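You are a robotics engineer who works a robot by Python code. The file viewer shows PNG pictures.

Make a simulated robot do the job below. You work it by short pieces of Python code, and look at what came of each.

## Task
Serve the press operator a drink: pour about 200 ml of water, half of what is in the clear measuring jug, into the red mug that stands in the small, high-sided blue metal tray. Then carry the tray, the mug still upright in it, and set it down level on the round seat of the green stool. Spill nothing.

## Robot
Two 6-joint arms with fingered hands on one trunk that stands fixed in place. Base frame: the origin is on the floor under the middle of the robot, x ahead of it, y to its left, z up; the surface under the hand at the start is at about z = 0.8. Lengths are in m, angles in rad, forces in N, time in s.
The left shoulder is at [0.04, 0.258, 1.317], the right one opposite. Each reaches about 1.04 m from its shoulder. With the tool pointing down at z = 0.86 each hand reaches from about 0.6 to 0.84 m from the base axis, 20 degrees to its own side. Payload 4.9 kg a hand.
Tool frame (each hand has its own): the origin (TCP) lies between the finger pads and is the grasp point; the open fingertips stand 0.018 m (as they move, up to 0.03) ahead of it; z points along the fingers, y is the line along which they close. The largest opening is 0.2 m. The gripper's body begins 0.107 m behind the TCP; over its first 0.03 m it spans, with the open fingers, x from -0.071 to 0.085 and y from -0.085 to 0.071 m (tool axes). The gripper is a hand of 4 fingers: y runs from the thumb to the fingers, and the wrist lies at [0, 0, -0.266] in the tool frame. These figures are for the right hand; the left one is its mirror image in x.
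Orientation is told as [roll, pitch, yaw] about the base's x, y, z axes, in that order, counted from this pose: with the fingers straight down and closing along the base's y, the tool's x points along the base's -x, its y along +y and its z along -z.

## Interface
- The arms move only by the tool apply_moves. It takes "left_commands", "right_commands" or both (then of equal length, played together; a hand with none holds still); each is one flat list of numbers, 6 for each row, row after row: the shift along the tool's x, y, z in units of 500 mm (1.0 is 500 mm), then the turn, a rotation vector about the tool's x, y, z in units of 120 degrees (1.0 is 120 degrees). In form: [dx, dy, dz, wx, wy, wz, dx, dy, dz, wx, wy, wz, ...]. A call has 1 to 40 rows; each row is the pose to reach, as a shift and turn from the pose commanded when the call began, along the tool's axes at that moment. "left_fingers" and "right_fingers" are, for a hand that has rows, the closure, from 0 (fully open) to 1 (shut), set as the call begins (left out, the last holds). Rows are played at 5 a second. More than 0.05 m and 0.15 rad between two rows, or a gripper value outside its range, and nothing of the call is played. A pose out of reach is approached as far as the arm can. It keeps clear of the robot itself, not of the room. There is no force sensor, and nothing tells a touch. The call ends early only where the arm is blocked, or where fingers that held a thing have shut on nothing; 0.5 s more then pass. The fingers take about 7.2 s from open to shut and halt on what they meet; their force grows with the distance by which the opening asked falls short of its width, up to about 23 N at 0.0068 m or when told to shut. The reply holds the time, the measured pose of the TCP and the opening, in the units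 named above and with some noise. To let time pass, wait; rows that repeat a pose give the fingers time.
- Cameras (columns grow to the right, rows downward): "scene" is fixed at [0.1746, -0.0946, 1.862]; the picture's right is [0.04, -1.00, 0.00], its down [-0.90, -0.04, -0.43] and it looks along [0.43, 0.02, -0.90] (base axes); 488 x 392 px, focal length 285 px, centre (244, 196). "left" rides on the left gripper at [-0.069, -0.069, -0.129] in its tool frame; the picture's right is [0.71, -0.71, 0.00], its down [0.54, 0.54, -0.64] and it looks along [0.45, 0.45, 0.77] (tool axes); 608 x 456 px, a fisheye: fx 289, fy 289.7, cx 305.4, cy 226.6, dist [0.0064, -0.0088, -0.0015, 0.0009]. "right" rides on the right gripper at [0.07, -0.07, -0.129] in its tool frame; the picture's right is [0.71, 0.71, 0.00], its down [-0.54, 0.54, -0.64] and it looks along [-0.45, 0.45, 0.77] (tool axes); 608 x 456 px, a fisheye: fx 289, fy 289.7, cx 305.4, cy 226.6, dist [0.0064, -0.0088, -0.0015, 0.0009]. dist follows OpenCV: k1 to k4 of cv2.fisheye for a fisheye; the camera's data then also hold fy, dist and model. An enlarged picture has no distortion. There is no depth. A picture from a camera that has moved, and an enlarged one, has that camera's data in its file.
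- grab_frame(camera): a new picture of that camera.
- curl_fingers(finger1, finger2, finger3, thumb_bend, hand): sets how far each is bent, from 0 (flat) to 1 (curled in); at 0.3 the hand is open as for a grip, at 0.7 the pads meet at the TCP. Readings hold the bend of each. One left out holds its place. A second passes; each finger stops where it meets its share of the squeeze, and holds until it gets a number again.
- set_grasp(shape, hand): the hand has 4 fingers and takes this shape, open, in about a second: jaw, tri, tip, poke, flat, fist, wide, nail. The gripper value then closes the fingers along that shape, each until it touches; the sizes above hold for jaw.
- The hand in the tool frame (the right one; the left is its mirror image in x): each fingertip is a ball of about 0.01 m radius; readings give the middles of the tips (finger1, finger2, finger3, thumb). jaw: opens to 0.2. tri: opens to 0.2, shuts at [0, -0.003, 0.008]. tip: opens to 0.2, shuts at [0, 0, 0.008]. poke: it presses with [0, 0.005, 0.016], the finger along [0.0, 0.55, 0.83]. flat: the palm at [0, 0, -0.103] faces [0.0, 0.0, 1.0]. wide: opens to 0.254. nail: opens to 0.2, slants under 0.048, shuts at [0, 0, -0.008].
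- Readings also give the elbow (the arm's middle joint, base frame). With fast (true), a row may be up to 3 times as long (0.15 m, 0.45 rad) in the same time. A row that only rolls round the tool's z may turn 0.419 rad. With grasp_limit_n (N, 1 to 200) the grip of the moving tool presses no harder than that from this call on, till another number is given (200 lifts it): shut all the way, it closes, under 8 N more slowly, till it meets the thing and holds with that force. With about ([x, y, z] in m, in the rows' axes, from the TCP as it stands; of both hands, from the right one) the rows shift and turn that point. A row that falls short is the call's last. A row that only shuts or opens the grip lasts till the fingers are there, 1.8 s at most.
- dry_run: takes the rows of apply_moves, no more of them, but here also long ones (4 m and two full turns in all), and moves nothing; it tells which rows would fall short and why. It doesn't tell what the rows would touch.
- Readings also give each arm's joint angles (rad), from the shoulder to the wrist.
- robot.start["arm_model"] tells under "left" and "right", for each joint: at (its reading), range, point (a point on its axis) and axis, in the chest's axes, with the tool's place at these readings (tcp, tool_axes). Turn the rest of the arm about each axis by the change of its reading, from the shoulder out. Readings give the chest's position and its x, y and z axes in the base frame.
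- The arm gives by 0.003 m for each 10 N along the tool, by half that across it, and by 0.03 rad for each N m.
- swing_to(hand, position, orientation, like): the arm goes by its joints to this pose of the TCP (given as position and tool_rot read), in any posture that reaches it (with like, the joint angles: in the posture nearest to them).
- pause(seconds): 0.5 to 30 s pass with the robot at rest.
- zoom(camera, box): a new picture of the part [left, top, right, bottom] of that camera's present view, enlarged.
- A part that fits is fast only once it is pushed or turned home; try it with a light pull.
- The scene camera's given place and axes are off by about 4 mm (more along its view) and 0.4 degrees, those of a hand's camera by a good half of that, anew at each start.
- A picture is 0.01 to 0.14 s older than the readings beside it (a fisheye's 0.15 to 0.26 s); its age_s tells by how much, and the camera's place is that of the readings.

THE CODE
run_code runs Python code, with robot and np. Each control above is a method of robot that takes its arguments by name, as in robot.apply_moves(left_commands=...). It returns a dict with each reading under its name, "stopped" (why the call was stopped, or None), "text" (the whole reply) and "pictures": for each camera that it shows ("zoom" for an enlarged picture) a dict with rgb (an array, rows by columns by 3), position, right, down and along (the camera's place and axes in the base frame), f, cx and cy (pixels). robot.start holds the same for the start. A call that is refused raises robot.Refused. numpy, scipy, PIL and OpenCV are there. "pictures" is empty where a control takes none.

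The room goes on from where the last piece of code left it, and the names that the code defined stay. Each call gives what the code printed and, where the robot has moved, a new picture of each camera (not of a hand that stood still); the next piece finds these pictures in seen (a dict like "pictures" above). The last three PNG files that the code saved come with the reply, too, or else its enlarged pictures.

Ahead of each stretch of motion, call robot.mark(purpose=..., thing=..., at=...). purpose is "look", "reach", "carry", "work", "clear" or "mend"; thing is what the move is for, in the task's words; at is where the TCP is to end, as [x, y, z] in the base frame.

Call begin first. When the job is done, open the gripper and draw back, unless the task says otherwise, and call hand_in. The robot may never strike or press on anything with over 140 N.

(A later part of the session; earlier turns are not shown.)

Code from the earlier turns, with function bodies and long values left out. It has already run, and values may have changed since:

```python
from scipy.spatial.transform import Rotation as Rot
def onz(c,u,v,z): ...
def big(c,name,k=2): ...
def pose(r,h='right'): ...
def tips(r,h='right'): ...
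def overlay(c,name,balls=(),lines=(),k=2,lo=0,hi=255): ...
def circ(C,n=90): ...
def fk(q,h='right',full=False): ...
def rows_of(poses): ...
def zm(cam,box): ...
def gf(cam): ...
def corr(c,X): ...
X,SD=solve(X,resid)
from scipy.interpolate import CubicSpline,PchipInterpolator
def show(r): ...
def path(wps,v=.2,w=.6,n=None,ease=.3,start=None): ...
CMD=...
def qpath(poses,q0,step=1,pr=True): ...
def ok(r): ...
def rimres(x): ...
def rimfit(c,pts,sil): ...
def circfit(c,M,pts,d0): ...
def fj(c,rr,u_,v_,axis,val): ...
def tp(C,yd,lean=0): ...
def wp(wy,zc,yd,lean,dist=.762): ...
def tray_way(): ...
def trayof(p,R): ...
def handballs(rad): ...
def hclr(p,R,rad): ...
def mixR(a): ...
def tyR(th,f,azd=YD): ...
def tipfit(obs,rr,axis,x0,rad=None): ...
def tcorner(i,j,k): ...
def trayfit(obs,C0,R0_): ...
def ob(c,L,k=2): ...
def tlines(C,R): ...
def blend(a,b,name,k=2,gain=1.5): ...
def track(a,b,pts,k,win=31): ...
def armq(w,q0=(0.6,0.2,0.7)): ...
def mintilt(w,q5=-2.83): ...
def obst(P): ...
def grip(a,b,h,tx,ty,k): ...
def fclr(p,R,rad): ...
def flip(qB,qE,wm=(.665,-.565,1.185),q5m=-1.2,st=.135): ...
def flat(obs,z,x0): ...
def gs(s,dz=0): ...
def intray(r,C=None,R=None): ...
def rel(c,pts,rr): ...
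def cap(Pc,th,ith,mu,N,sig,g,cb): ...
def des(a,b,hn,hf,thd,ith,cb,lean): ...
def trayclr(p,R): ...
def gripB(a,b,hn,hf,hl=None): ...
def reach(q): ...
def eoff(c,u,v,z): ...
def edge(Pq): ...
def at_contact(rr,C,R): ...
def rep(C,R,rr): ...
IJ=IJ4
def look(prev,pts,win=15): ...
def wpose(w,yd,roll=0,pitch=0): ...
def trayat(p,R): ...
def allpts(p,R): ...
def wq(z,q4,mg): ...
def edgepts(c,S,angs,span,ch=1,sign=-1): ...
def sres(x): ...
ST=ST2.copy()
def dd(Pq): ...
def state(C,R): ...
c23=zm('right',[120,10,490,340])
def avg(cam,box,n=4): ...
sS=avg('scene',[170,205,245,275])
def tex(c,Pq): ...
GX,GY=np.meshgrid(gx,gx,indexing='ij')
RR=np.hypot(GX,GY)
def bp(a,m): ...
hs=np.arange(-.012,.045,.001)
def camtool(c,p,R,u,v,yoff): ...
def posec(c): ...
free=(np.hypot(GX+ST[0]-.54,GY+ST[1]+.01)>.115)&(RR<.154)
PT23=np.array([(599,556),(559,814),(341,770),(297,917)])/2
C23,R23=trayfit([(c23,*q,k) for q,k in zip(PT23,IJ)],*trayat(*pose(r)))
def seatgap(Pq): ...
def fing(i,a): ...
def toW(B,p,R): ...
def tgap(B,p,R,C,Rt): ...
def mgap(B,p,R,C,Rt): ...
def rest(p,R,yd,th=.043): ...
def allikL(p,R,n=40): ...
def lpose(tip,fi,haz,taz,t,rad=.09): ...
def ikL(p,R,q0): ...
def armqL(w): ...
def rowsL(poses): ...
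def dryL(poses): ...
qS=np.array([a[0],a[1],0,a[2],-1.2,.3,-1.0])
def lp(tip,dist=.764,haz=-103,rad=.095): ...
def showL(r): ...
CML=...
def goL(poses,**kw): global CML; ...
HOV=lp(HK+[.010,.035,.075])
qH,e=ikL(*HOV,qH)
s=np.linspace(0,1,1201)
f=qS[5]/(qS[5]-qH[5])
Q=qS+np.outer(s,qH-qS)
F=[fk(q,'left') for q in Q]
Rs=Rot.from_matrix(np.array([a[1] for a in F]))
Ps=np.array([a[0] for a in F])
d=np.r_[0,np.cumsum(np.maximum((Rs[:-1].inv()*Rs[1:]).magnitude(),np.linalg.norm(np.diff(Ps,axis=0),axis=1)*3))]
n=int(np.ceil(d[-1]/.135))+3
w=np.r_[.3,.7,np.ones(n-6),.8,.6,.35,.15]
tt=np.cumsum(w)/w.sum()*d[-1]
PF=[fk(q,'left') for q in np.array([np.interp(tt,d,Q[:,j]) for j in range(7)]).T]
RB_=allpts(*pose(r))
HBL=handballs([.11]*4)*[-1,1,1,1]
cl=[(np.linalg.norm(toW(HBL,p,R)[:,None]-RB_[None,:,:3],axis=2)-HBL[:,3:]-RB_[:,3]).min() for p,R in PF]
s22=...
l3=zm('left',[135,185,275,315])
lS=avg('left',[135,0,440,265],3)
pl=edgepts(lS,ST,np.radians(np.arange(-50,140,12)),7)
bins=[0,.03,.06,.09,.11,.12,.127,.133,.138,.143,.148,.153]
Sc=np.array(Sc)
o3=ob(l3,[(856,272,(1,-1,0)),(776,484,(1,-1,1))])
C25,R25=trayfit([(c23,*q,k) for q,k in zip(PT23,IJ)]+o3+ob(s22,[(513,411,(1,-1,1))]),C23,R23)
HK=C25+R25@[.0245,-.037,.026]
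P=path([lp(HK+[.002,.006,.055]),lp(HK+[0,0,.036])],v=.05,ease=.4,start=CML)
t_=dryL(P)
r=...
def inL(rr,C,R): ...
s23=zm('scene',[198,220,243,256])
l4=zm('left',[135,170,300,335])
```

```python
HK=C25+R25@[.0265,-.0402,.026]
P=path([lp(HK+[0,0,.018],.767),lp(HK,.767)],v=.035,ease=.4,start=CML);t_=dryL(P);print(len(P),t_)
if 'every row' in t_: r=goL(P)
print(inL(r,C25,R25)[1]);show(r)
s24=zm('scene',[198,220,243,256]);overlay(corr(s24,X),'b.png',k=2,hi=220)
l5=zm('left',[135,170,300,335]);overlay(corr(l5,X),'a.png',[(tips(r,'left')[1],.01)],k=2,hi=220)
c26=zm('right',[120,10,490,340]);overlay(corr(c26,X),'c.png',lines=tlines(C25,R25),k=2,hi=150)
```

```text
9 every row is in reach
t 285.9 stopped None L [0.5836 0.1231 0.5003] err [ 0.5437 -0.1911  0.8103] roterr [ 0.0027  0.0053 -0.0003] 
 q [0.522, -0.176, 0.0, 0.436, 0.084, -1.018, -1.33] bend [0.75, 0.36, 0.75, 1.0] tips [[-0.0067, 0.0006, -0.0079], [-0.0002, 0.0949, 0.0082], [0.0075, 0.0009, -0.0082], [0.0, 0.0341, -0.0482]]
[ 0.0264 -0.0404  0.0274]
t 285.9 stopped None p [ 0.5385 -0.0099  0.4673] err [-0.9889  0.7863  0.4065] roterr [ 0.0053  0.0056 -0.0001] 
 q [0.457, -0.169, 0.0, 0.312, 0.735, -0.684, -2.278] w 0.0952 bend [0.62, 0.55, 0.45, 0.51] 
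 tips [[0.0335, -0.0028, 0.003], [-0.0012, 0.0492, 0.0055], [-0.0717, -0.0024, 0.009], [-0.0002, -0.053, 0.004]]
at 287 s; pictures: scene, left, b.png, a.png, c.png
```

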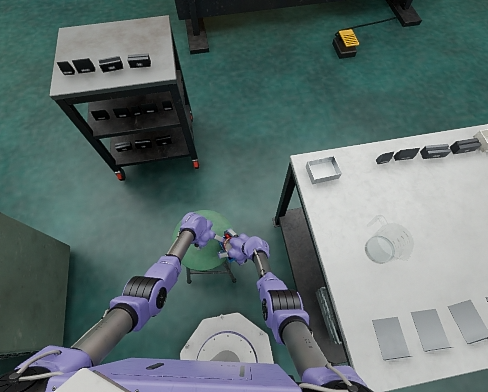

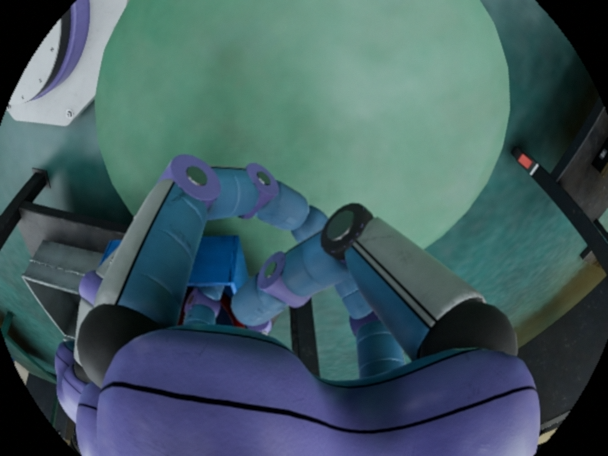

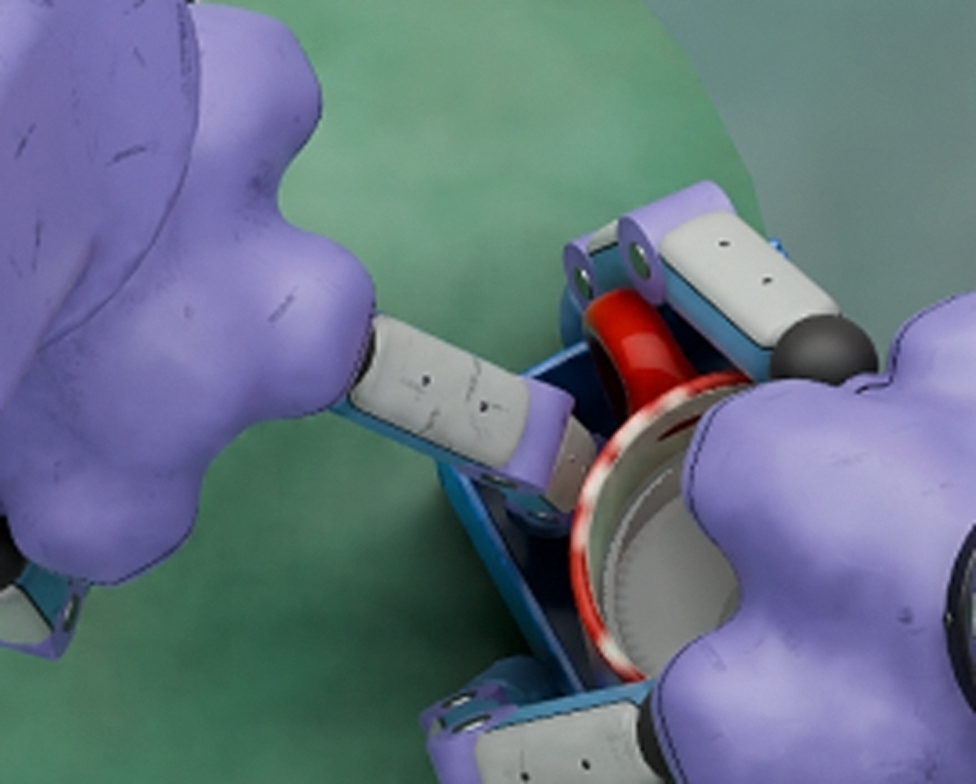

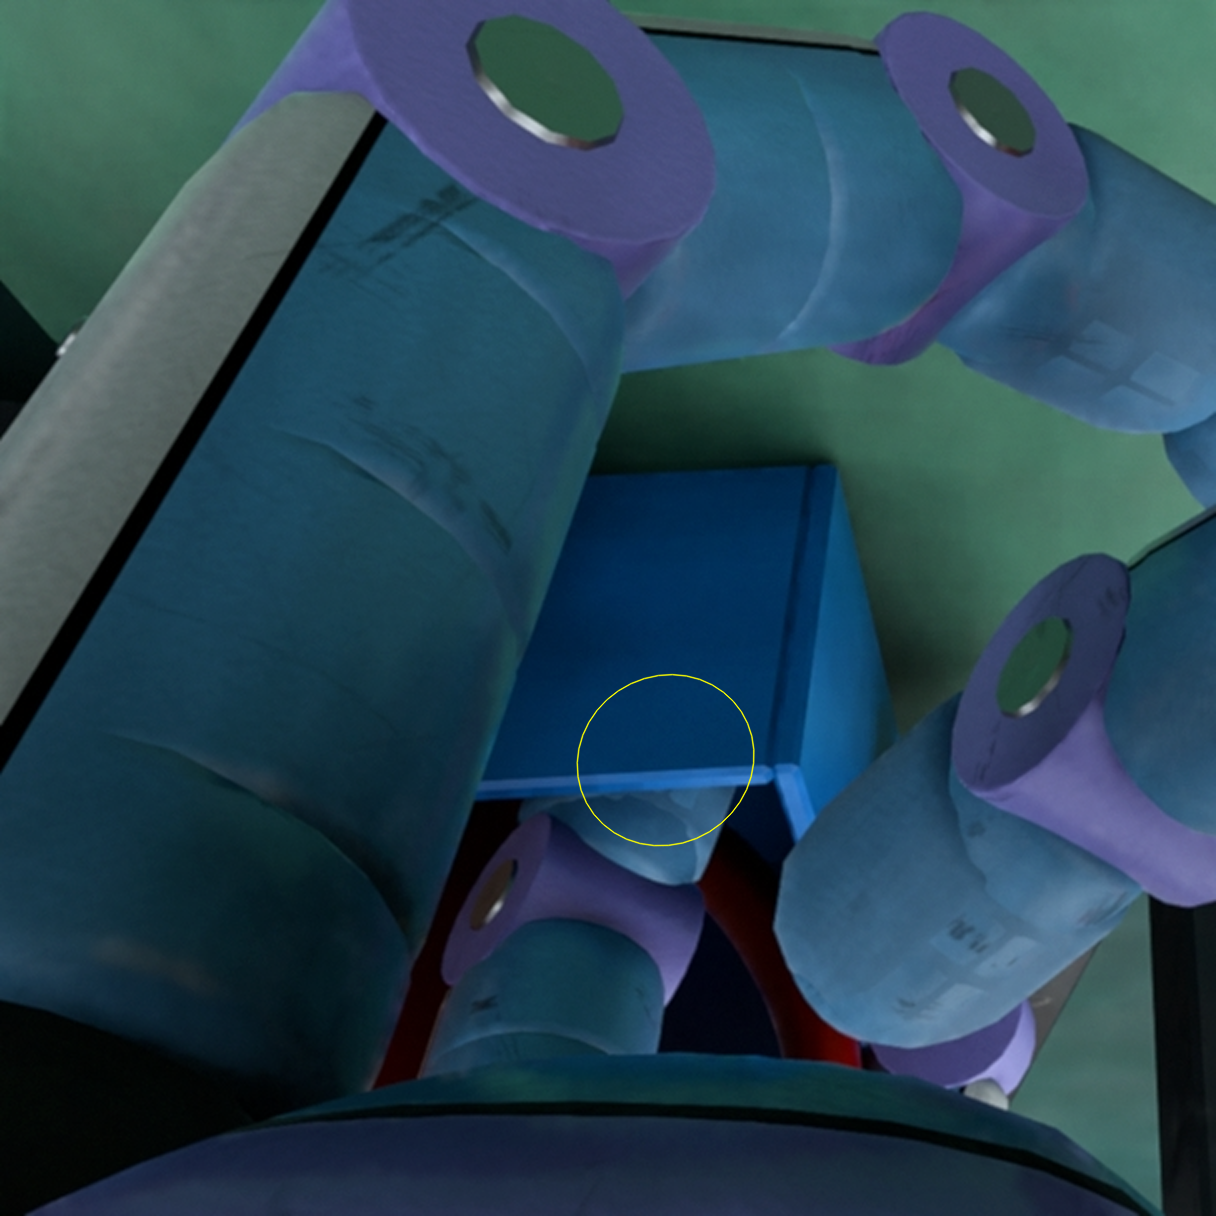

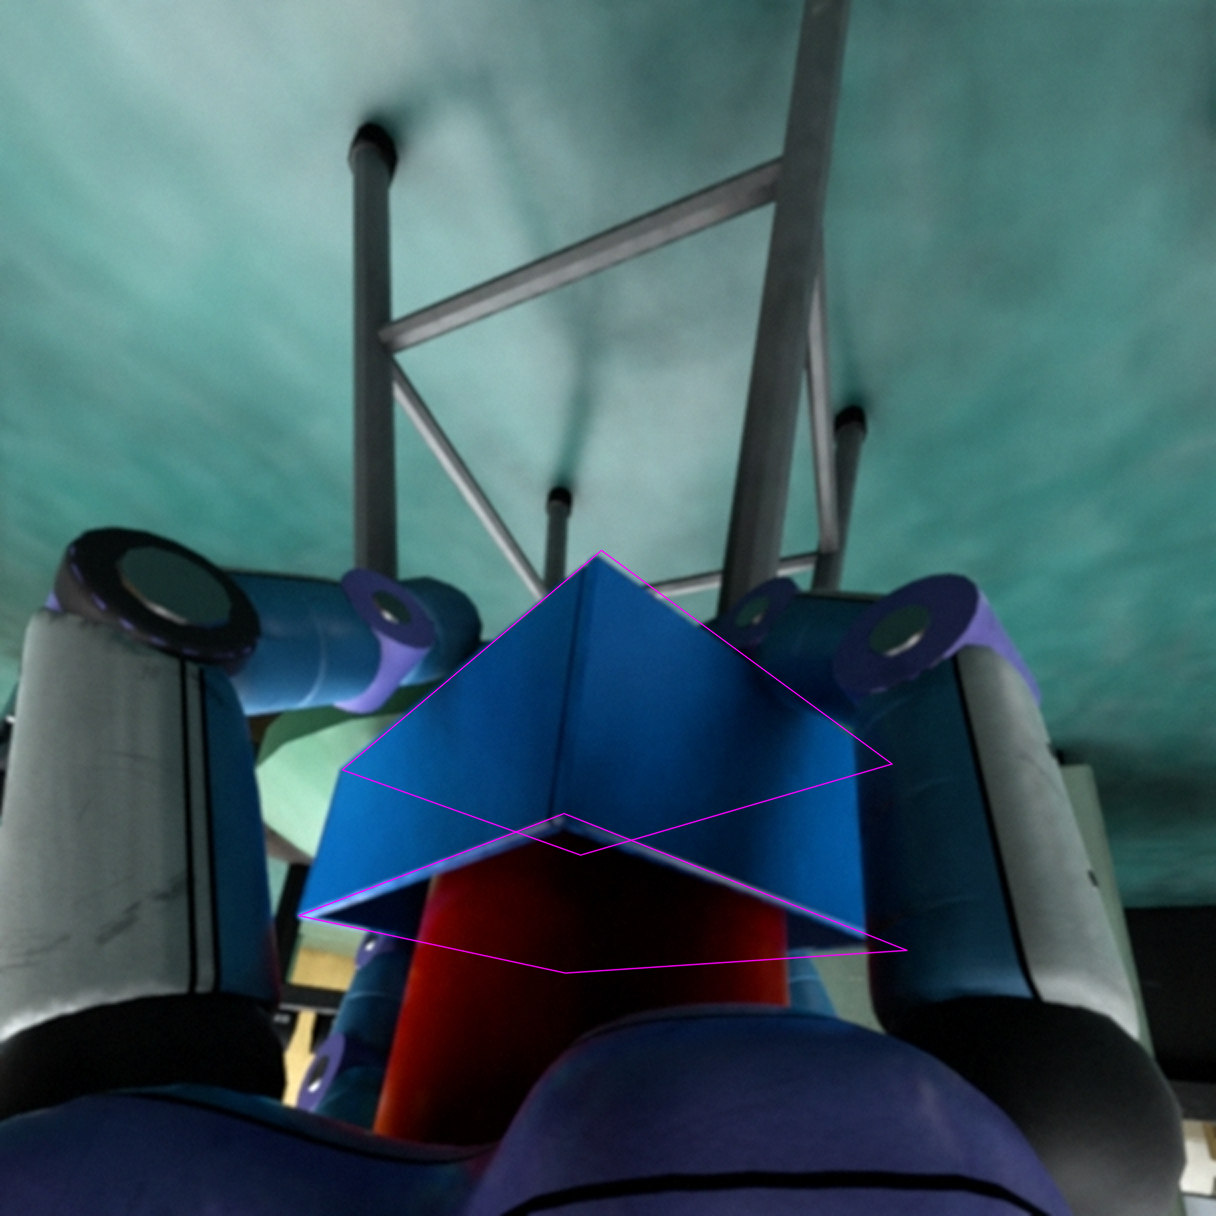

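```python
def goB(PLf,PRt,**kw):
    global CML,CMD
    r=robot.apply_moves(left_commands=rowsL(PLf),right_commands=rows_of(PRt),**kw);CML=[PLf[-1][0].copy(),PLf[-1][1].copy()];CMD=[PRt[-1][0].copy(),PRt[-1][1].copy()];showL(r);show(r)
    if r['stopped'] or 'short' in r['text']: print(r['text'])
    return r
piv=C25+R25@[0,-.06,0];Rl=Rot.from_rotvec(np.radians(2.2)*R25[:,0]).as_matrix()
UP=np.array([np.cos(np.radians(70)),np.sin(np.radians(70)),0])
PR_=path([(piv+Rl@(CMD[0]-piv),Rl@CMD[1])],n=5,ease=.4);PL_=path([lp(HK+.003*UP-[0,0,.002],.767)],n=5,ease=.4,start=CML)
t_=robot.dry_run(left_commands=rowsL(PL_),right_commands=rows_of(PR_))['text'];print(t_[:200])
if 'fall short' not in t_:
    robot.mark(purpose='carry',thing='blue metal tray with the mug, onto the seat of the green stool',at=[float(a) for a in PR_[-1][0]])
    r=goB(PL_,PR_)
    if ok(r):
        r=robot.curl_fingers(hand='right',finger1=.625,finger2=.27,finger3=.22);show(r)
        r=robot.pause(seconds=1.0);show(r)
def views():
    global cR,cL,cS
    cR=zm('right',[120,10,490,340]);cL=zm('left',[70,130,330,350]);cS=zm('scene',[185,210,255,266])
    overlay(corr(cR,X),'a.png',k=2,hi=150);overlay(corr(cS,X),'b.png',k=2,hi=220);overlay(corr(cL,X),'c.png',k=2,hi=220)
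views()
```

```text
every row is in reach
left fingertips at the last pose, as now bent (base frame): [[0.576, 0.128, 0.505], [0.564, 0.033, 0.489], [0.59, 0.125, 0.506], [0.571, 0.094, 0.545]]
right fingertips at the la
t 290.6 stopped None L [0.584  0.1265 0.4982] err [0.0087 0.3738 0.6718] roterr [0.0041 0.0047 0.001 ] 
 q [0.517, -0.173, 0.0, 0.442, 0.08, -1.007, -1.335] bend [0.75, 0.36, 0.75, 0.98] tips [[-0.0067, 0.0006, -0.0079], [-0.0002, 0.0949, 0.0082], [0.0075, 0.0009, -0.0082], [-0.0001, 0.034, -0.0489]]
t 290.6 stopped None p [ 0.5387 -0.0094  0.4692] err [-0.9918  1.2624 -0.0521] roterr [0.0082 0.0003 0.0013] 
 q [0.464, -0.176, 0.0, 0.318, 0.675, -0.712, -2.203] w 0.0949 bend [0.62, 0.55, 0.45, 0.51] 
 tips [[0.0335, -0.0028, 0.003], [-0.0012, 0.0492, 0.0055], [-0.071, -0.0045, 0.0088], [-0.0002, -0.053, 0.004]]
t 291.9 stopped None p [ 0.5387 -0.0097  0.4693] err [-0.9918  0.9624  0.0479] roterr [ 0.0074 -0.0022  0.0006] 
 q [0.463, -0.176, 0.0, 0.323, 0.674, -0.714, -2.201] w 0.0422 bend [0.61, 0.38, 0.33, 0.5] 
 tips [[0.0303, -0.0068, 0.0097], [-0.0008, 0.0898, 0.0069], [-0.1018, -0.0037, 0.0059], [-0.0006, -0.0554, 0.0053]]
t 292.9 stopped None p [ 0.5387 -0.0097  0.4691] err [-0.9918  0.9624 -0.1521] roterr [ 0.0074 -0.0022  0.0006] 
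 q [0.461, -0.176, 0.0, 0.323, 0.674, -0.712, -2.203] w 0.0469 bend [0.62, 0.31, 0.27, 0.5] 
 tips [[0.0312, -0.0012, 0.0065], [-0.0006, 0.1066, 0.0062], [-0.1152, -0.0032, 0.0056], [0.0007, -0.0535, 0.0066]]
at 293 s; pictures: scene, right, a.png, b.png, c.png
```

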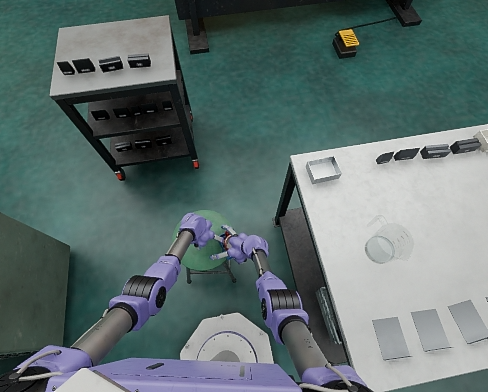

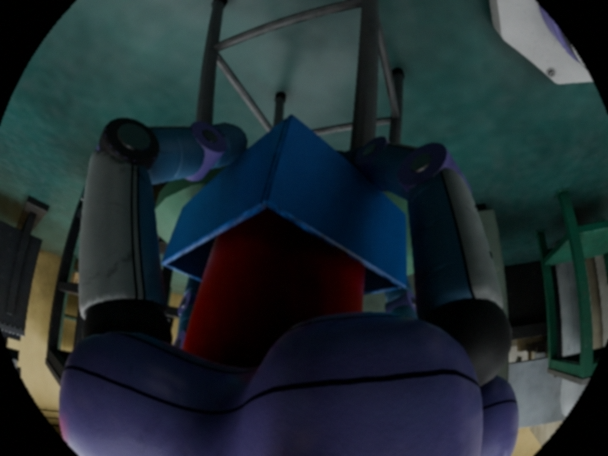

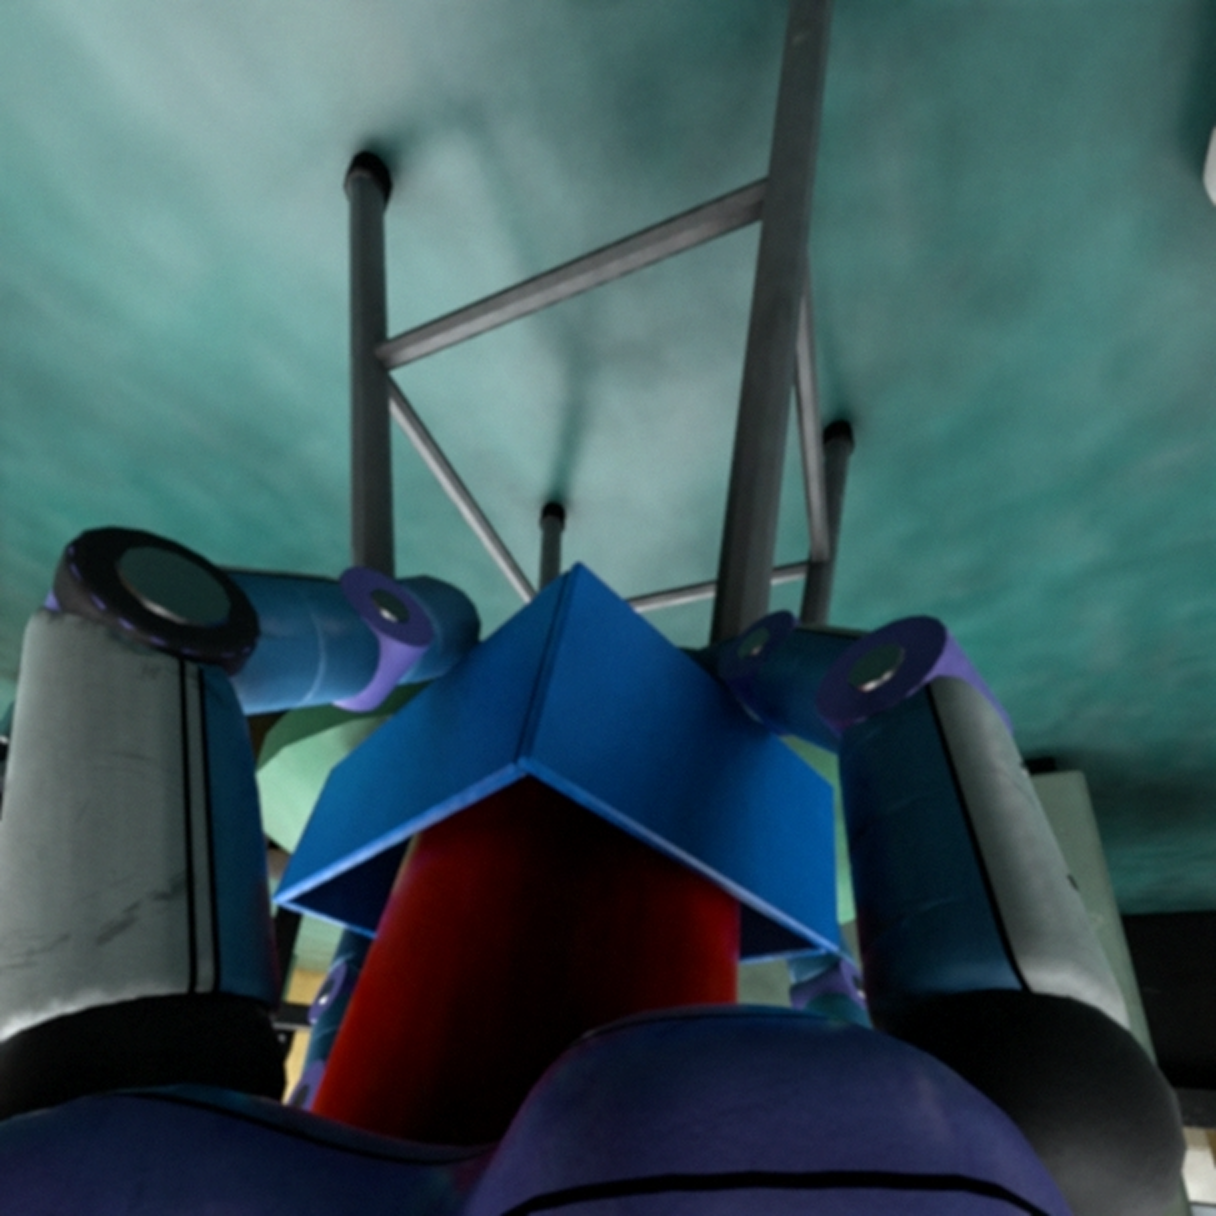

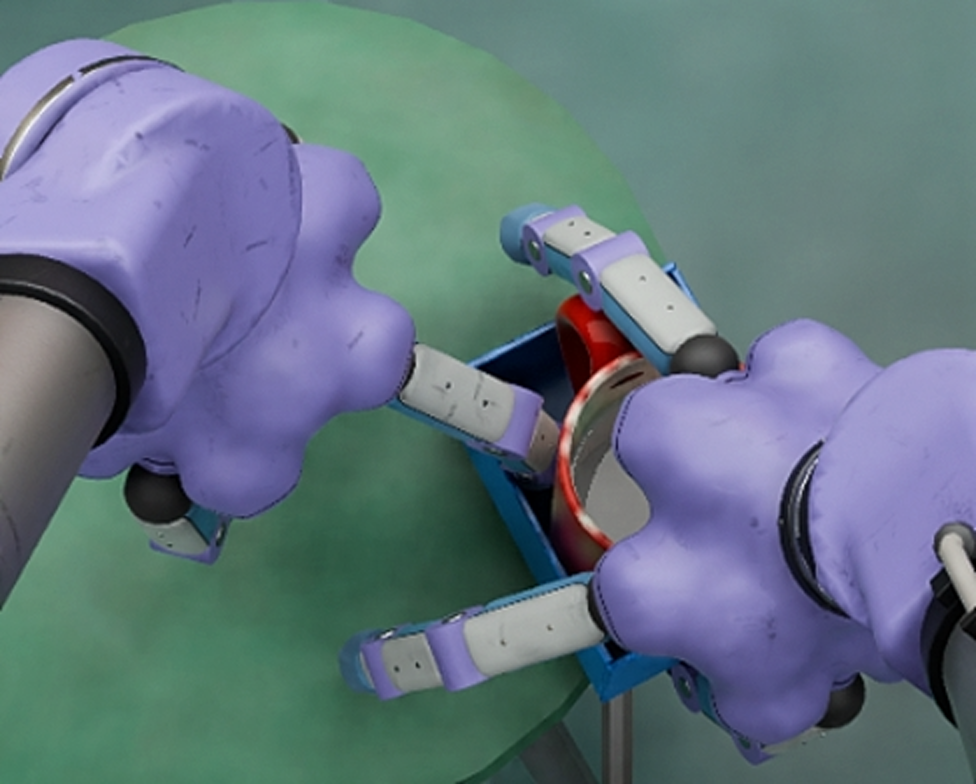

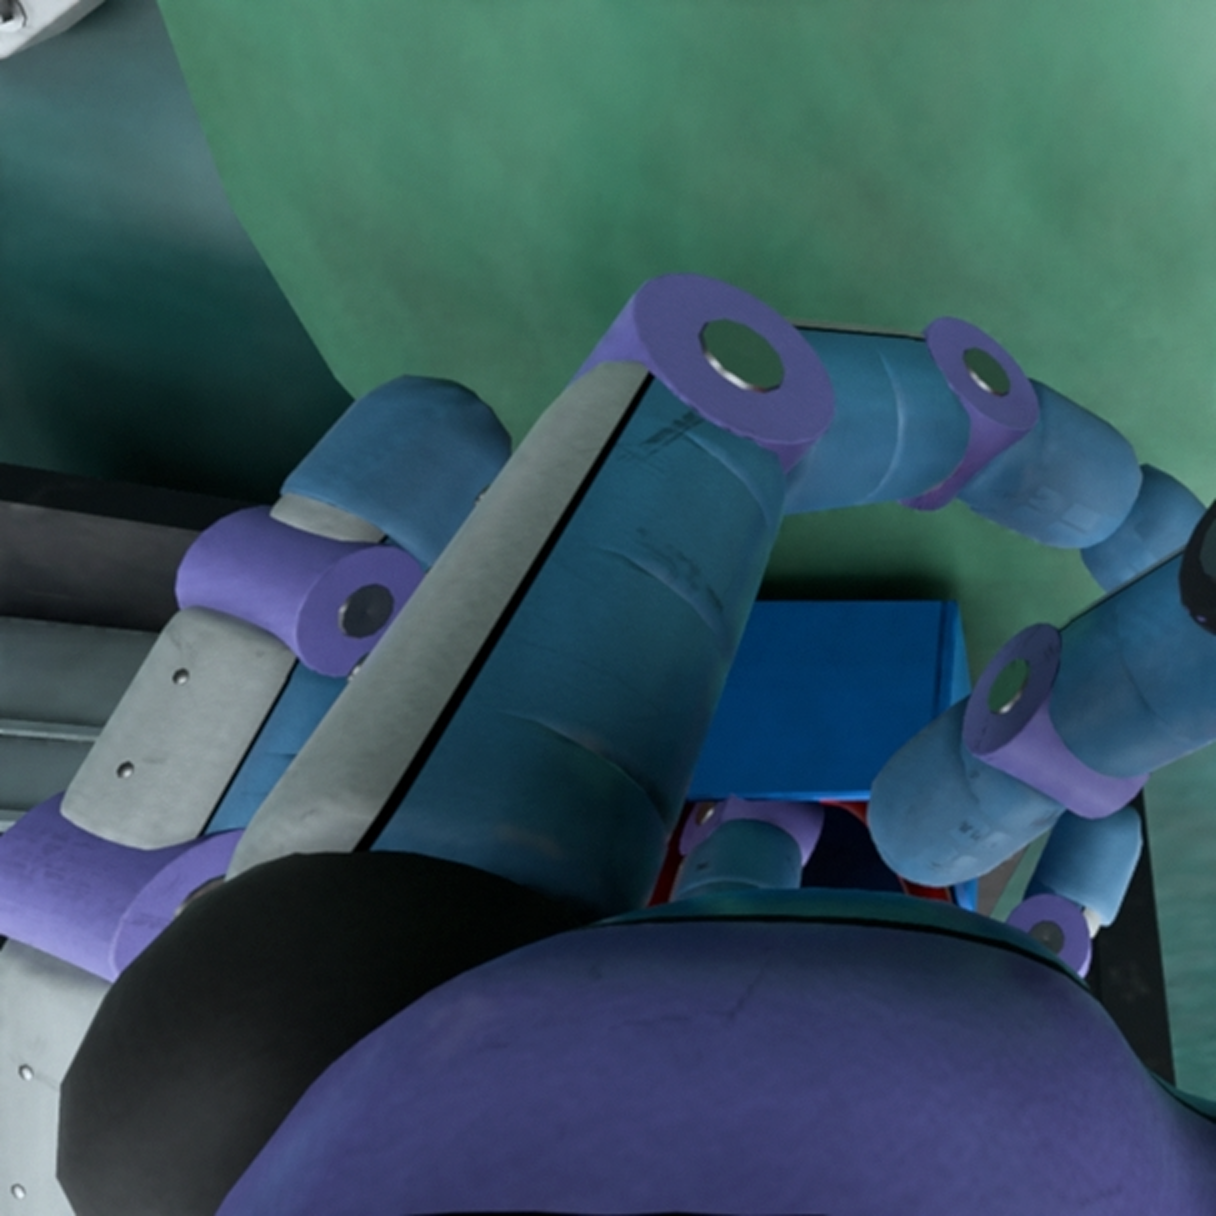

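```python
IJ6=[(-1,1,0),(-1,1,1),(-1,-1,0),(-1,-1,1),(1,1,0),(1,1,1)]
def fitnow(pts,extra=(),C0=None,R0_=None):
    C,R=trayfit([(cR,q[0]/2,q[1]/2,k) for q,k in zip(pts,IJ6) if q]+list(extra),C25 if C0 is None else C0,R25 if R0_ is None else R0_);rep(C,R,r);state(C,R);print(' left hook',inL(r,C,R)[1]);return C,R
C27,R27=fitnow([(578,562),(523,757),(331,769),(273,901),(831,786),(836,950)],ob(cL,[(958,601,(1,-1,0))])+ob(cS,[(676,263,(-1,-1,1)),(603,701,(1,1,0))]))
p_,R_=pose(r)
for az in(55,62,70,78):
    u=np.array([np.cos(np.radians(az)),np.sin(np.radians(az)),0])
    print(az,[[round(mgap(fing(i,a),p_,R_,C27+u*s_,R27)*1000) for i,a in((1,.112),(2,.118))]+[round(tgap(fing(i,a),p_,R_,C27+u*s_,R27)*1000) for i,a in((1,.112),(2,.118))] for s_ in(0,.02,.04,.06,.08,.1)])
```

```text
tray [ 0.5544 -0.0042  0.4621] roll,pitch,yaw [ -1.5701  -8.5549 120.5463] res 2.5
[[0.005, 0.0429, -0.0104], [0.1106, 0.0153, 0.0167], [-0.0021, -0.0935, 0.0423], [-0.0477, 0.0134, -0.0072]]
 hand in tray [0.0042 0.0161 0.0069] z [ 0.1413 -0.3579 -0.923 ] tilt 22.6 az -68.5
 corners [0.4538, 0.4571, 0.4671, 0.4704] com edge 321.3
 d: com 0.1576 centre 0.145 tips [0.1737 0.1176 0.1125 0.1885] tip z [ 3.8 47.1 58.6 -0. ] corner z [6.3, 9.5, 19.6, 22.8]
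 left hook [ 0.0301 -0.0246  0.0205]
55 [[13, 3, 42, 21], [20, -3, 37, 9], [29, -8, 32, -2], [42, -13, 33, -1], [55, -13, 39, 1], [69, -7, 48, 3]]
62 [[13, 3, 42, 21], [18, -2, 36, 10], [26, -5, 29, -1], [36, -7, 26, 0], [48, -4, 30, 2], [58, 4, 37, 5]]
70 [[13, 3, 42, 21], [15, -1, 34, 11], [21, -2, 24, 2], [29, 1, 18, 1], [39, 7, 19, 4], [44, 16, 25, 13]]
78 [[13, 3, 42, 21], [13, 1, 32, 13], [16, 2, 21, 5], [21, 8, 11, 2], [28, 17, 8, 9], [31, 27, 13, 22]]
at 293 s; pictures: none, as the robot has not moved
```

```python
H0=HK+.003*UP-[0,0,.002];uz=lambda az:np.array([np.cos(np.radians(az)),np.sin(np.radians(az)),0])
Hc=C27+R27@[.031,-.045,.021];Hc[2]=H0[2];print(H0,Hc)
H1=Hc+.016*uz(66);H2=H1+.048*uz(80)+[0,0,.002]
PL_=path([lp(Hc,.767),lp(H1,.766),lp(H2,.765)],v=.026,ease=.25,start=CML);n=len(PL_)
hk=np.array([p+R@[0,.095,.009] for p,R in PL_]);sd=np.r_[0,np.cumsum(np.linalg.norm(np.diff(hk,axis=0),axis=1))]
f=np.clip((sd-.012)/.028,0,1);f=f*f*(3-2*f)
PR_=[(CMD[0]+a*(.009*uz(52)+[0,0,.008]),CMD[1]) for a in f]
t_=robot.dry_run(left_commands=rowsL(PL_),right_commands=rows_of(PR_))['text'];print(n,t_[:160]);qpath(PR_[-1:],r['right_joint angles'],pr=False)
if 'fall short' not in t_:
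    robot.mark(purpose='carry',thing='blue metal tray with the mug, to the middle of the seat',at=[float(a) for a in PL_[-1][0]])
    r=goB(PL_,PR_)
    views()
```

```text
[0.5637 0.0334 0.488 ] [0.5787 0.0419 0.488 ]
21 every row is in reach
left fingertips at the last pose, as now bent (base frame): [[0.605, 0.198, 0.506], [0.591, 0.101, 0.491], [0.618, 0.195, 0.509], [0.596, 
min [ 0.451  -0.1882  0.      0.3707  0.6297 -0.747  -2.1375  0.      0.7696] 
max [ 0.451  -0.1882  0.      0.3707  0.6297 -0.747  -2.1375  0.      0.7696]
t 297.6 stopped None L [0.6136 0.1979 0.4992] err [ 0.4726  1.2194 -0.6044] roterr [-0.0012 -0.004   0.0012] 
 q [0.513, -0.07, 0.0, 0.464, 0.195, -0.915, -1.497] bend [0.75, 0.34, 0.75, 0.99] tips [[-0.0067, 0.0006, -0.0079], [0.004, 0.1006, 0.006], [0.0075, 0.0009, -0.0082], [0.0001, 0.0353, -0.0489]]
t 297.6 stopped None p [ 0.5459 -0.0036  0.4784] err [ 0.6672 -0.0297  1.1479] roterr [0.0019 0.0007 0.0011] 
 q [0.447, -0.188, 0.0, 0.379, 0.634, -0.754, -2.136] w 0.0459 bend [0.62, 0.27, 0.22, 0.5] 
 tips [[0.0304, 0.0001, 0.0083], [0.0, 0.1143, 0.0059], [-0.1218, -0.0002, 0.0023], [-0.0005, -0.0532, 0.0053]]
at 298 s; pictures: scene, right, left, a.png, b.png, c.png
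```

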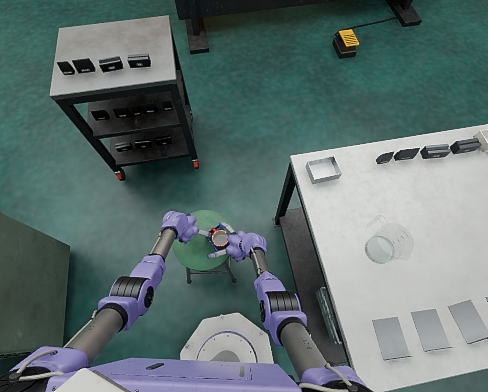

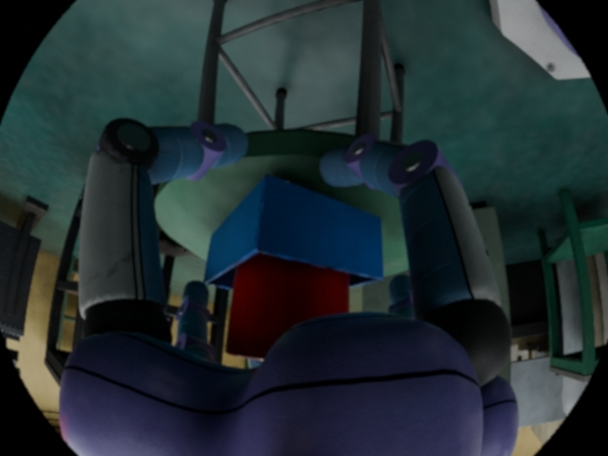

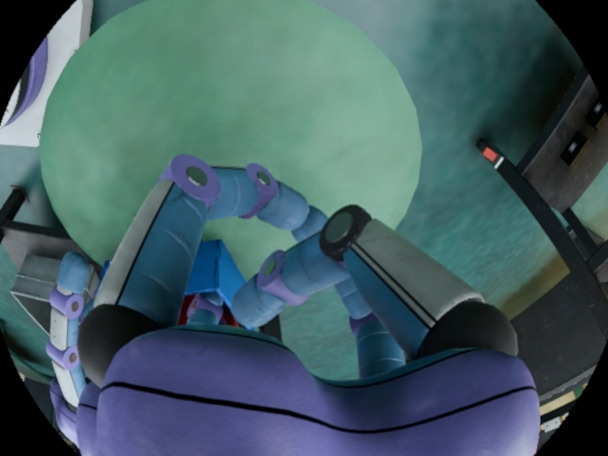

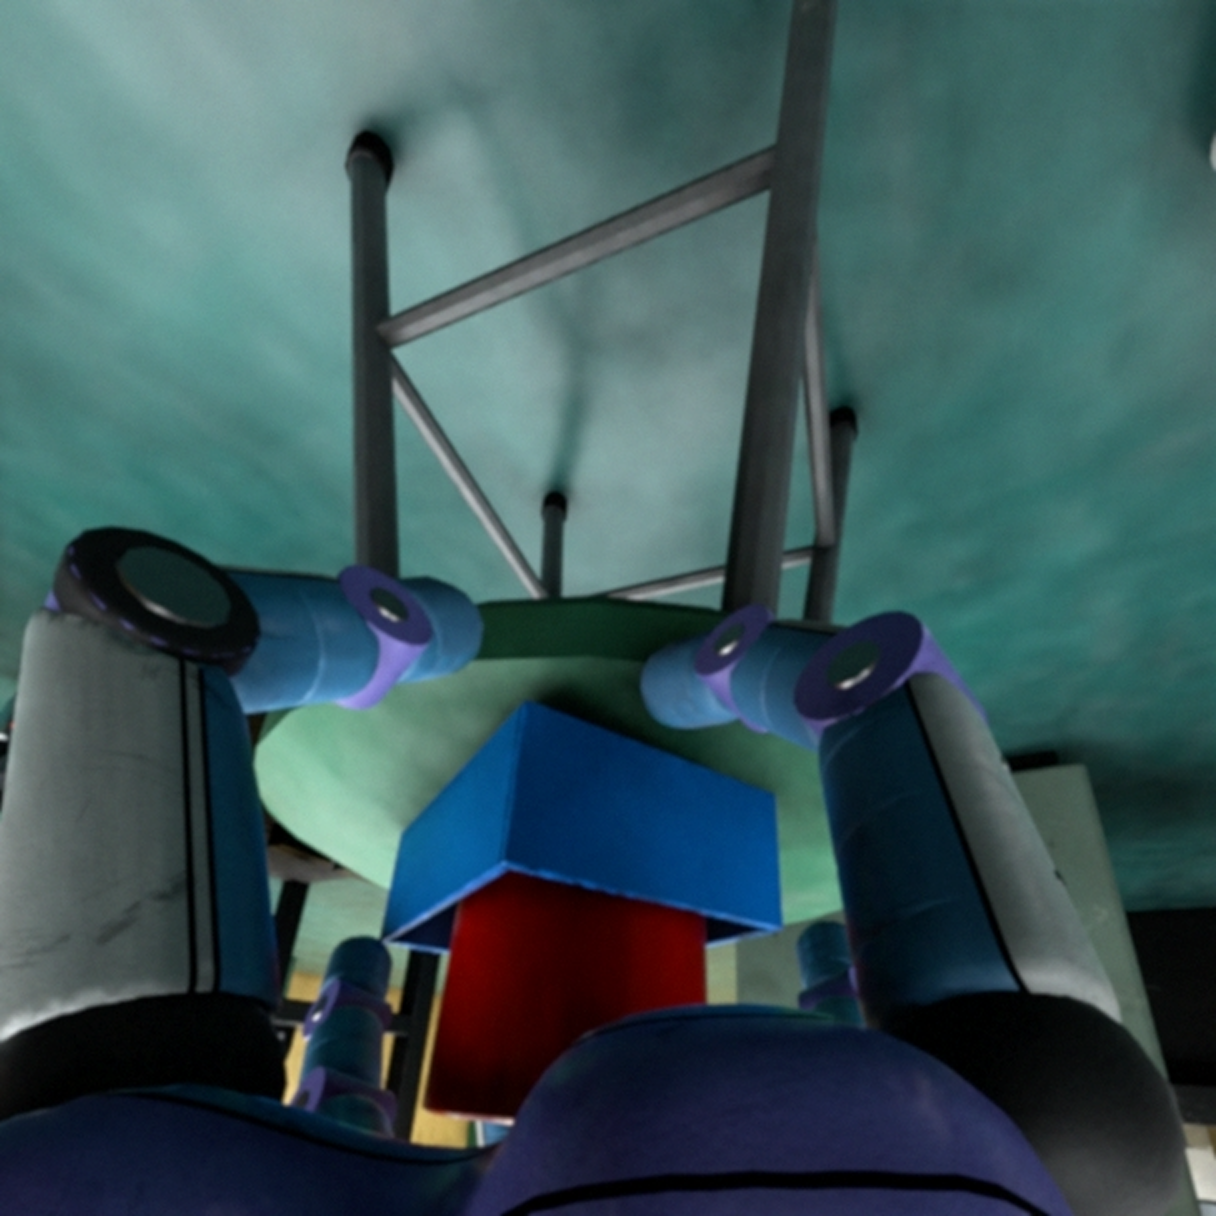

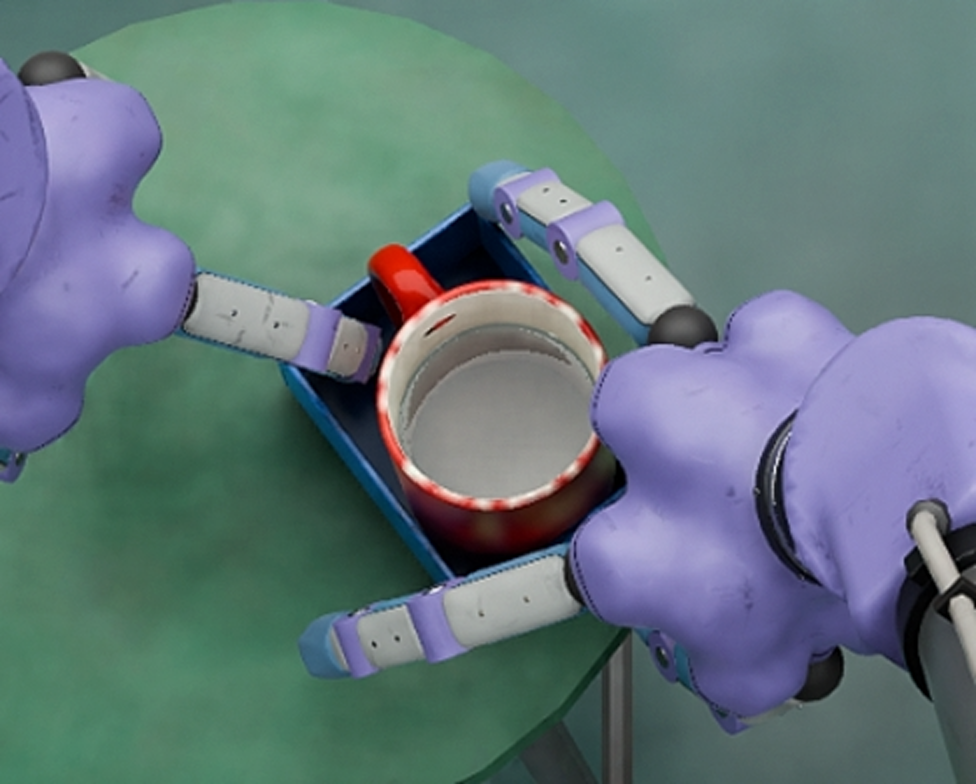

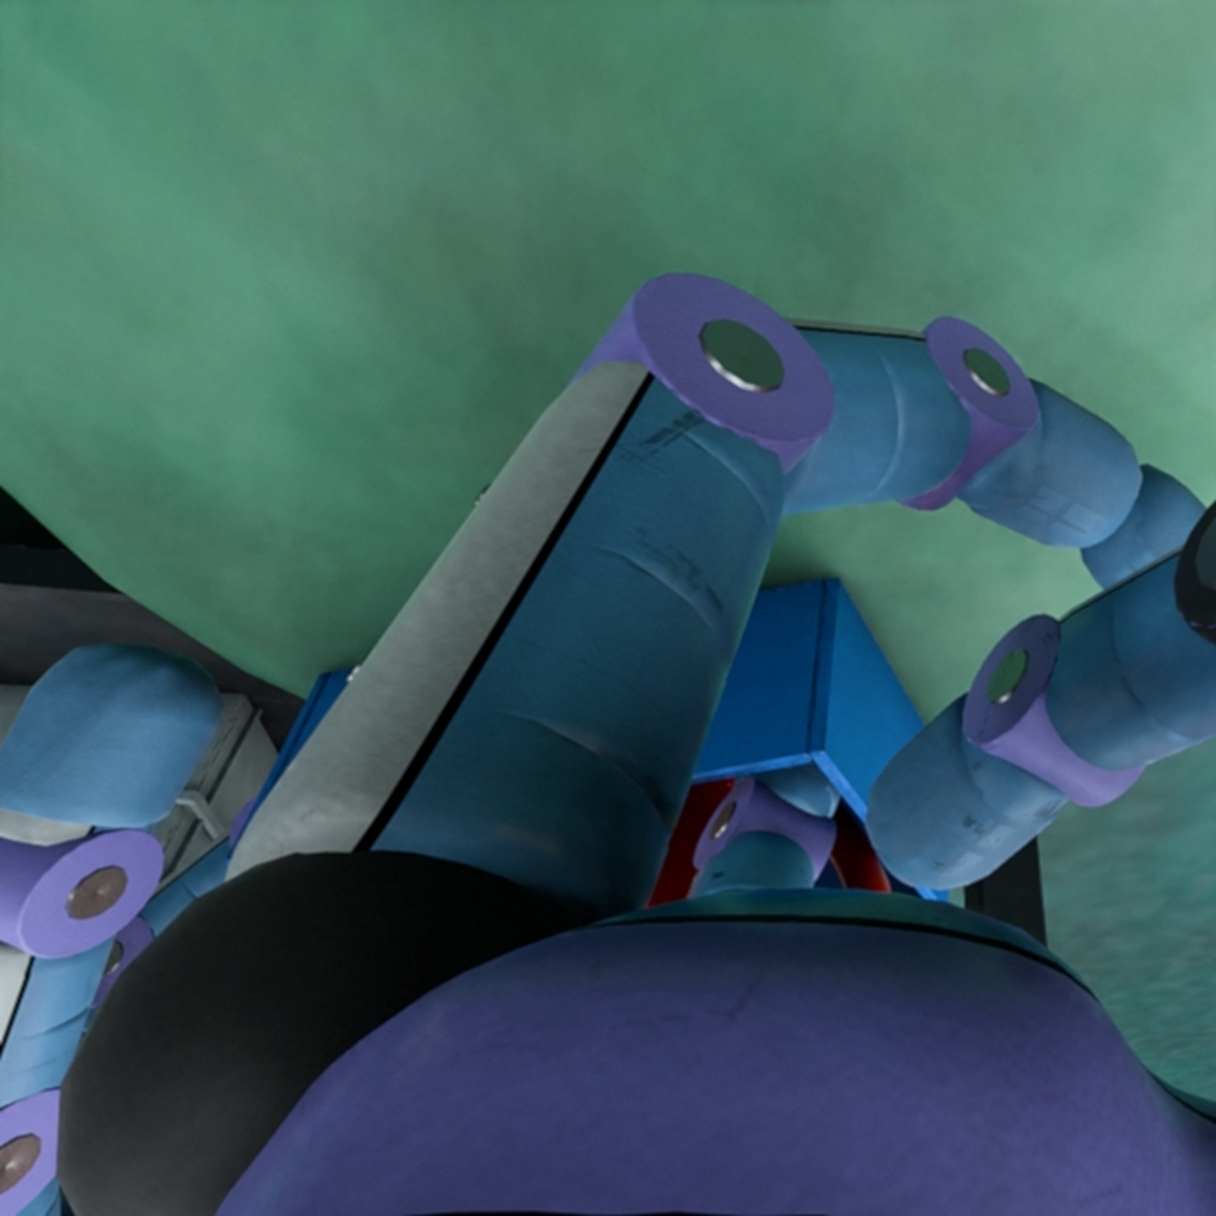

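```python
import inspect
views()
print(r['t'], r['left_fingertips'], r['right_fingertips'])
C,R=fitnow([(528,700),(506,861),(403,832),(382,941),(775,795),(782,930)])
print(C,R)
```

```text
297.6 [[-0.0067, 0.0006, -0.0079], [0.004, 0.1006, 0.006], [0.0075, 0.0009, -0.0082], [0.0001, 0.0353, -0.0489]] [[0.0304, 0.0001, 0.0083], [0.0, 0.1143, 0.0059], [-0.1218, -0.0002, 0.0023], [-0.0005, -0.0532, 0.0053]]
tray [0.5781 0.0536 0.4627] roll,pitch,yaw [ -0.9027  -0.7218 130.5984] res 0.66
[[-0.0132, 0.0854, -0.0013], [0.0874, 0.0418, 0.0428], [-0.0519, -0.0493, 0.0583], [-0.072, 0.0668, -0.0021]]
 hand in tray [-0.0223  0.0614  0.0169] z [ 0.1915 -0.406  -0.8936] tilt 26.7 az -64.7
 corners [0.4612, 0.4631, 0.4623, 0.4642] com edge 376.0
 d: com 0.0929 centre 0.0837 tips [0.1632 0.1097 0.109  0.1816] tip z [12.3 58.3 73.6 11.1] corner z [13.6, 15.5, 14.7, 16.6]
 left hook [ 0.0229 -0.0436  0.0294]
[0.5781 0.0536 0.4627] [[-0.6507 -0.7593 -0.0038]
 [ 0.7592 -0.6505 -0.0198]
 [ 0.0126 -0.0158  0.9998]]
at 298 s; pictures: a.png, b.png, c.png
```

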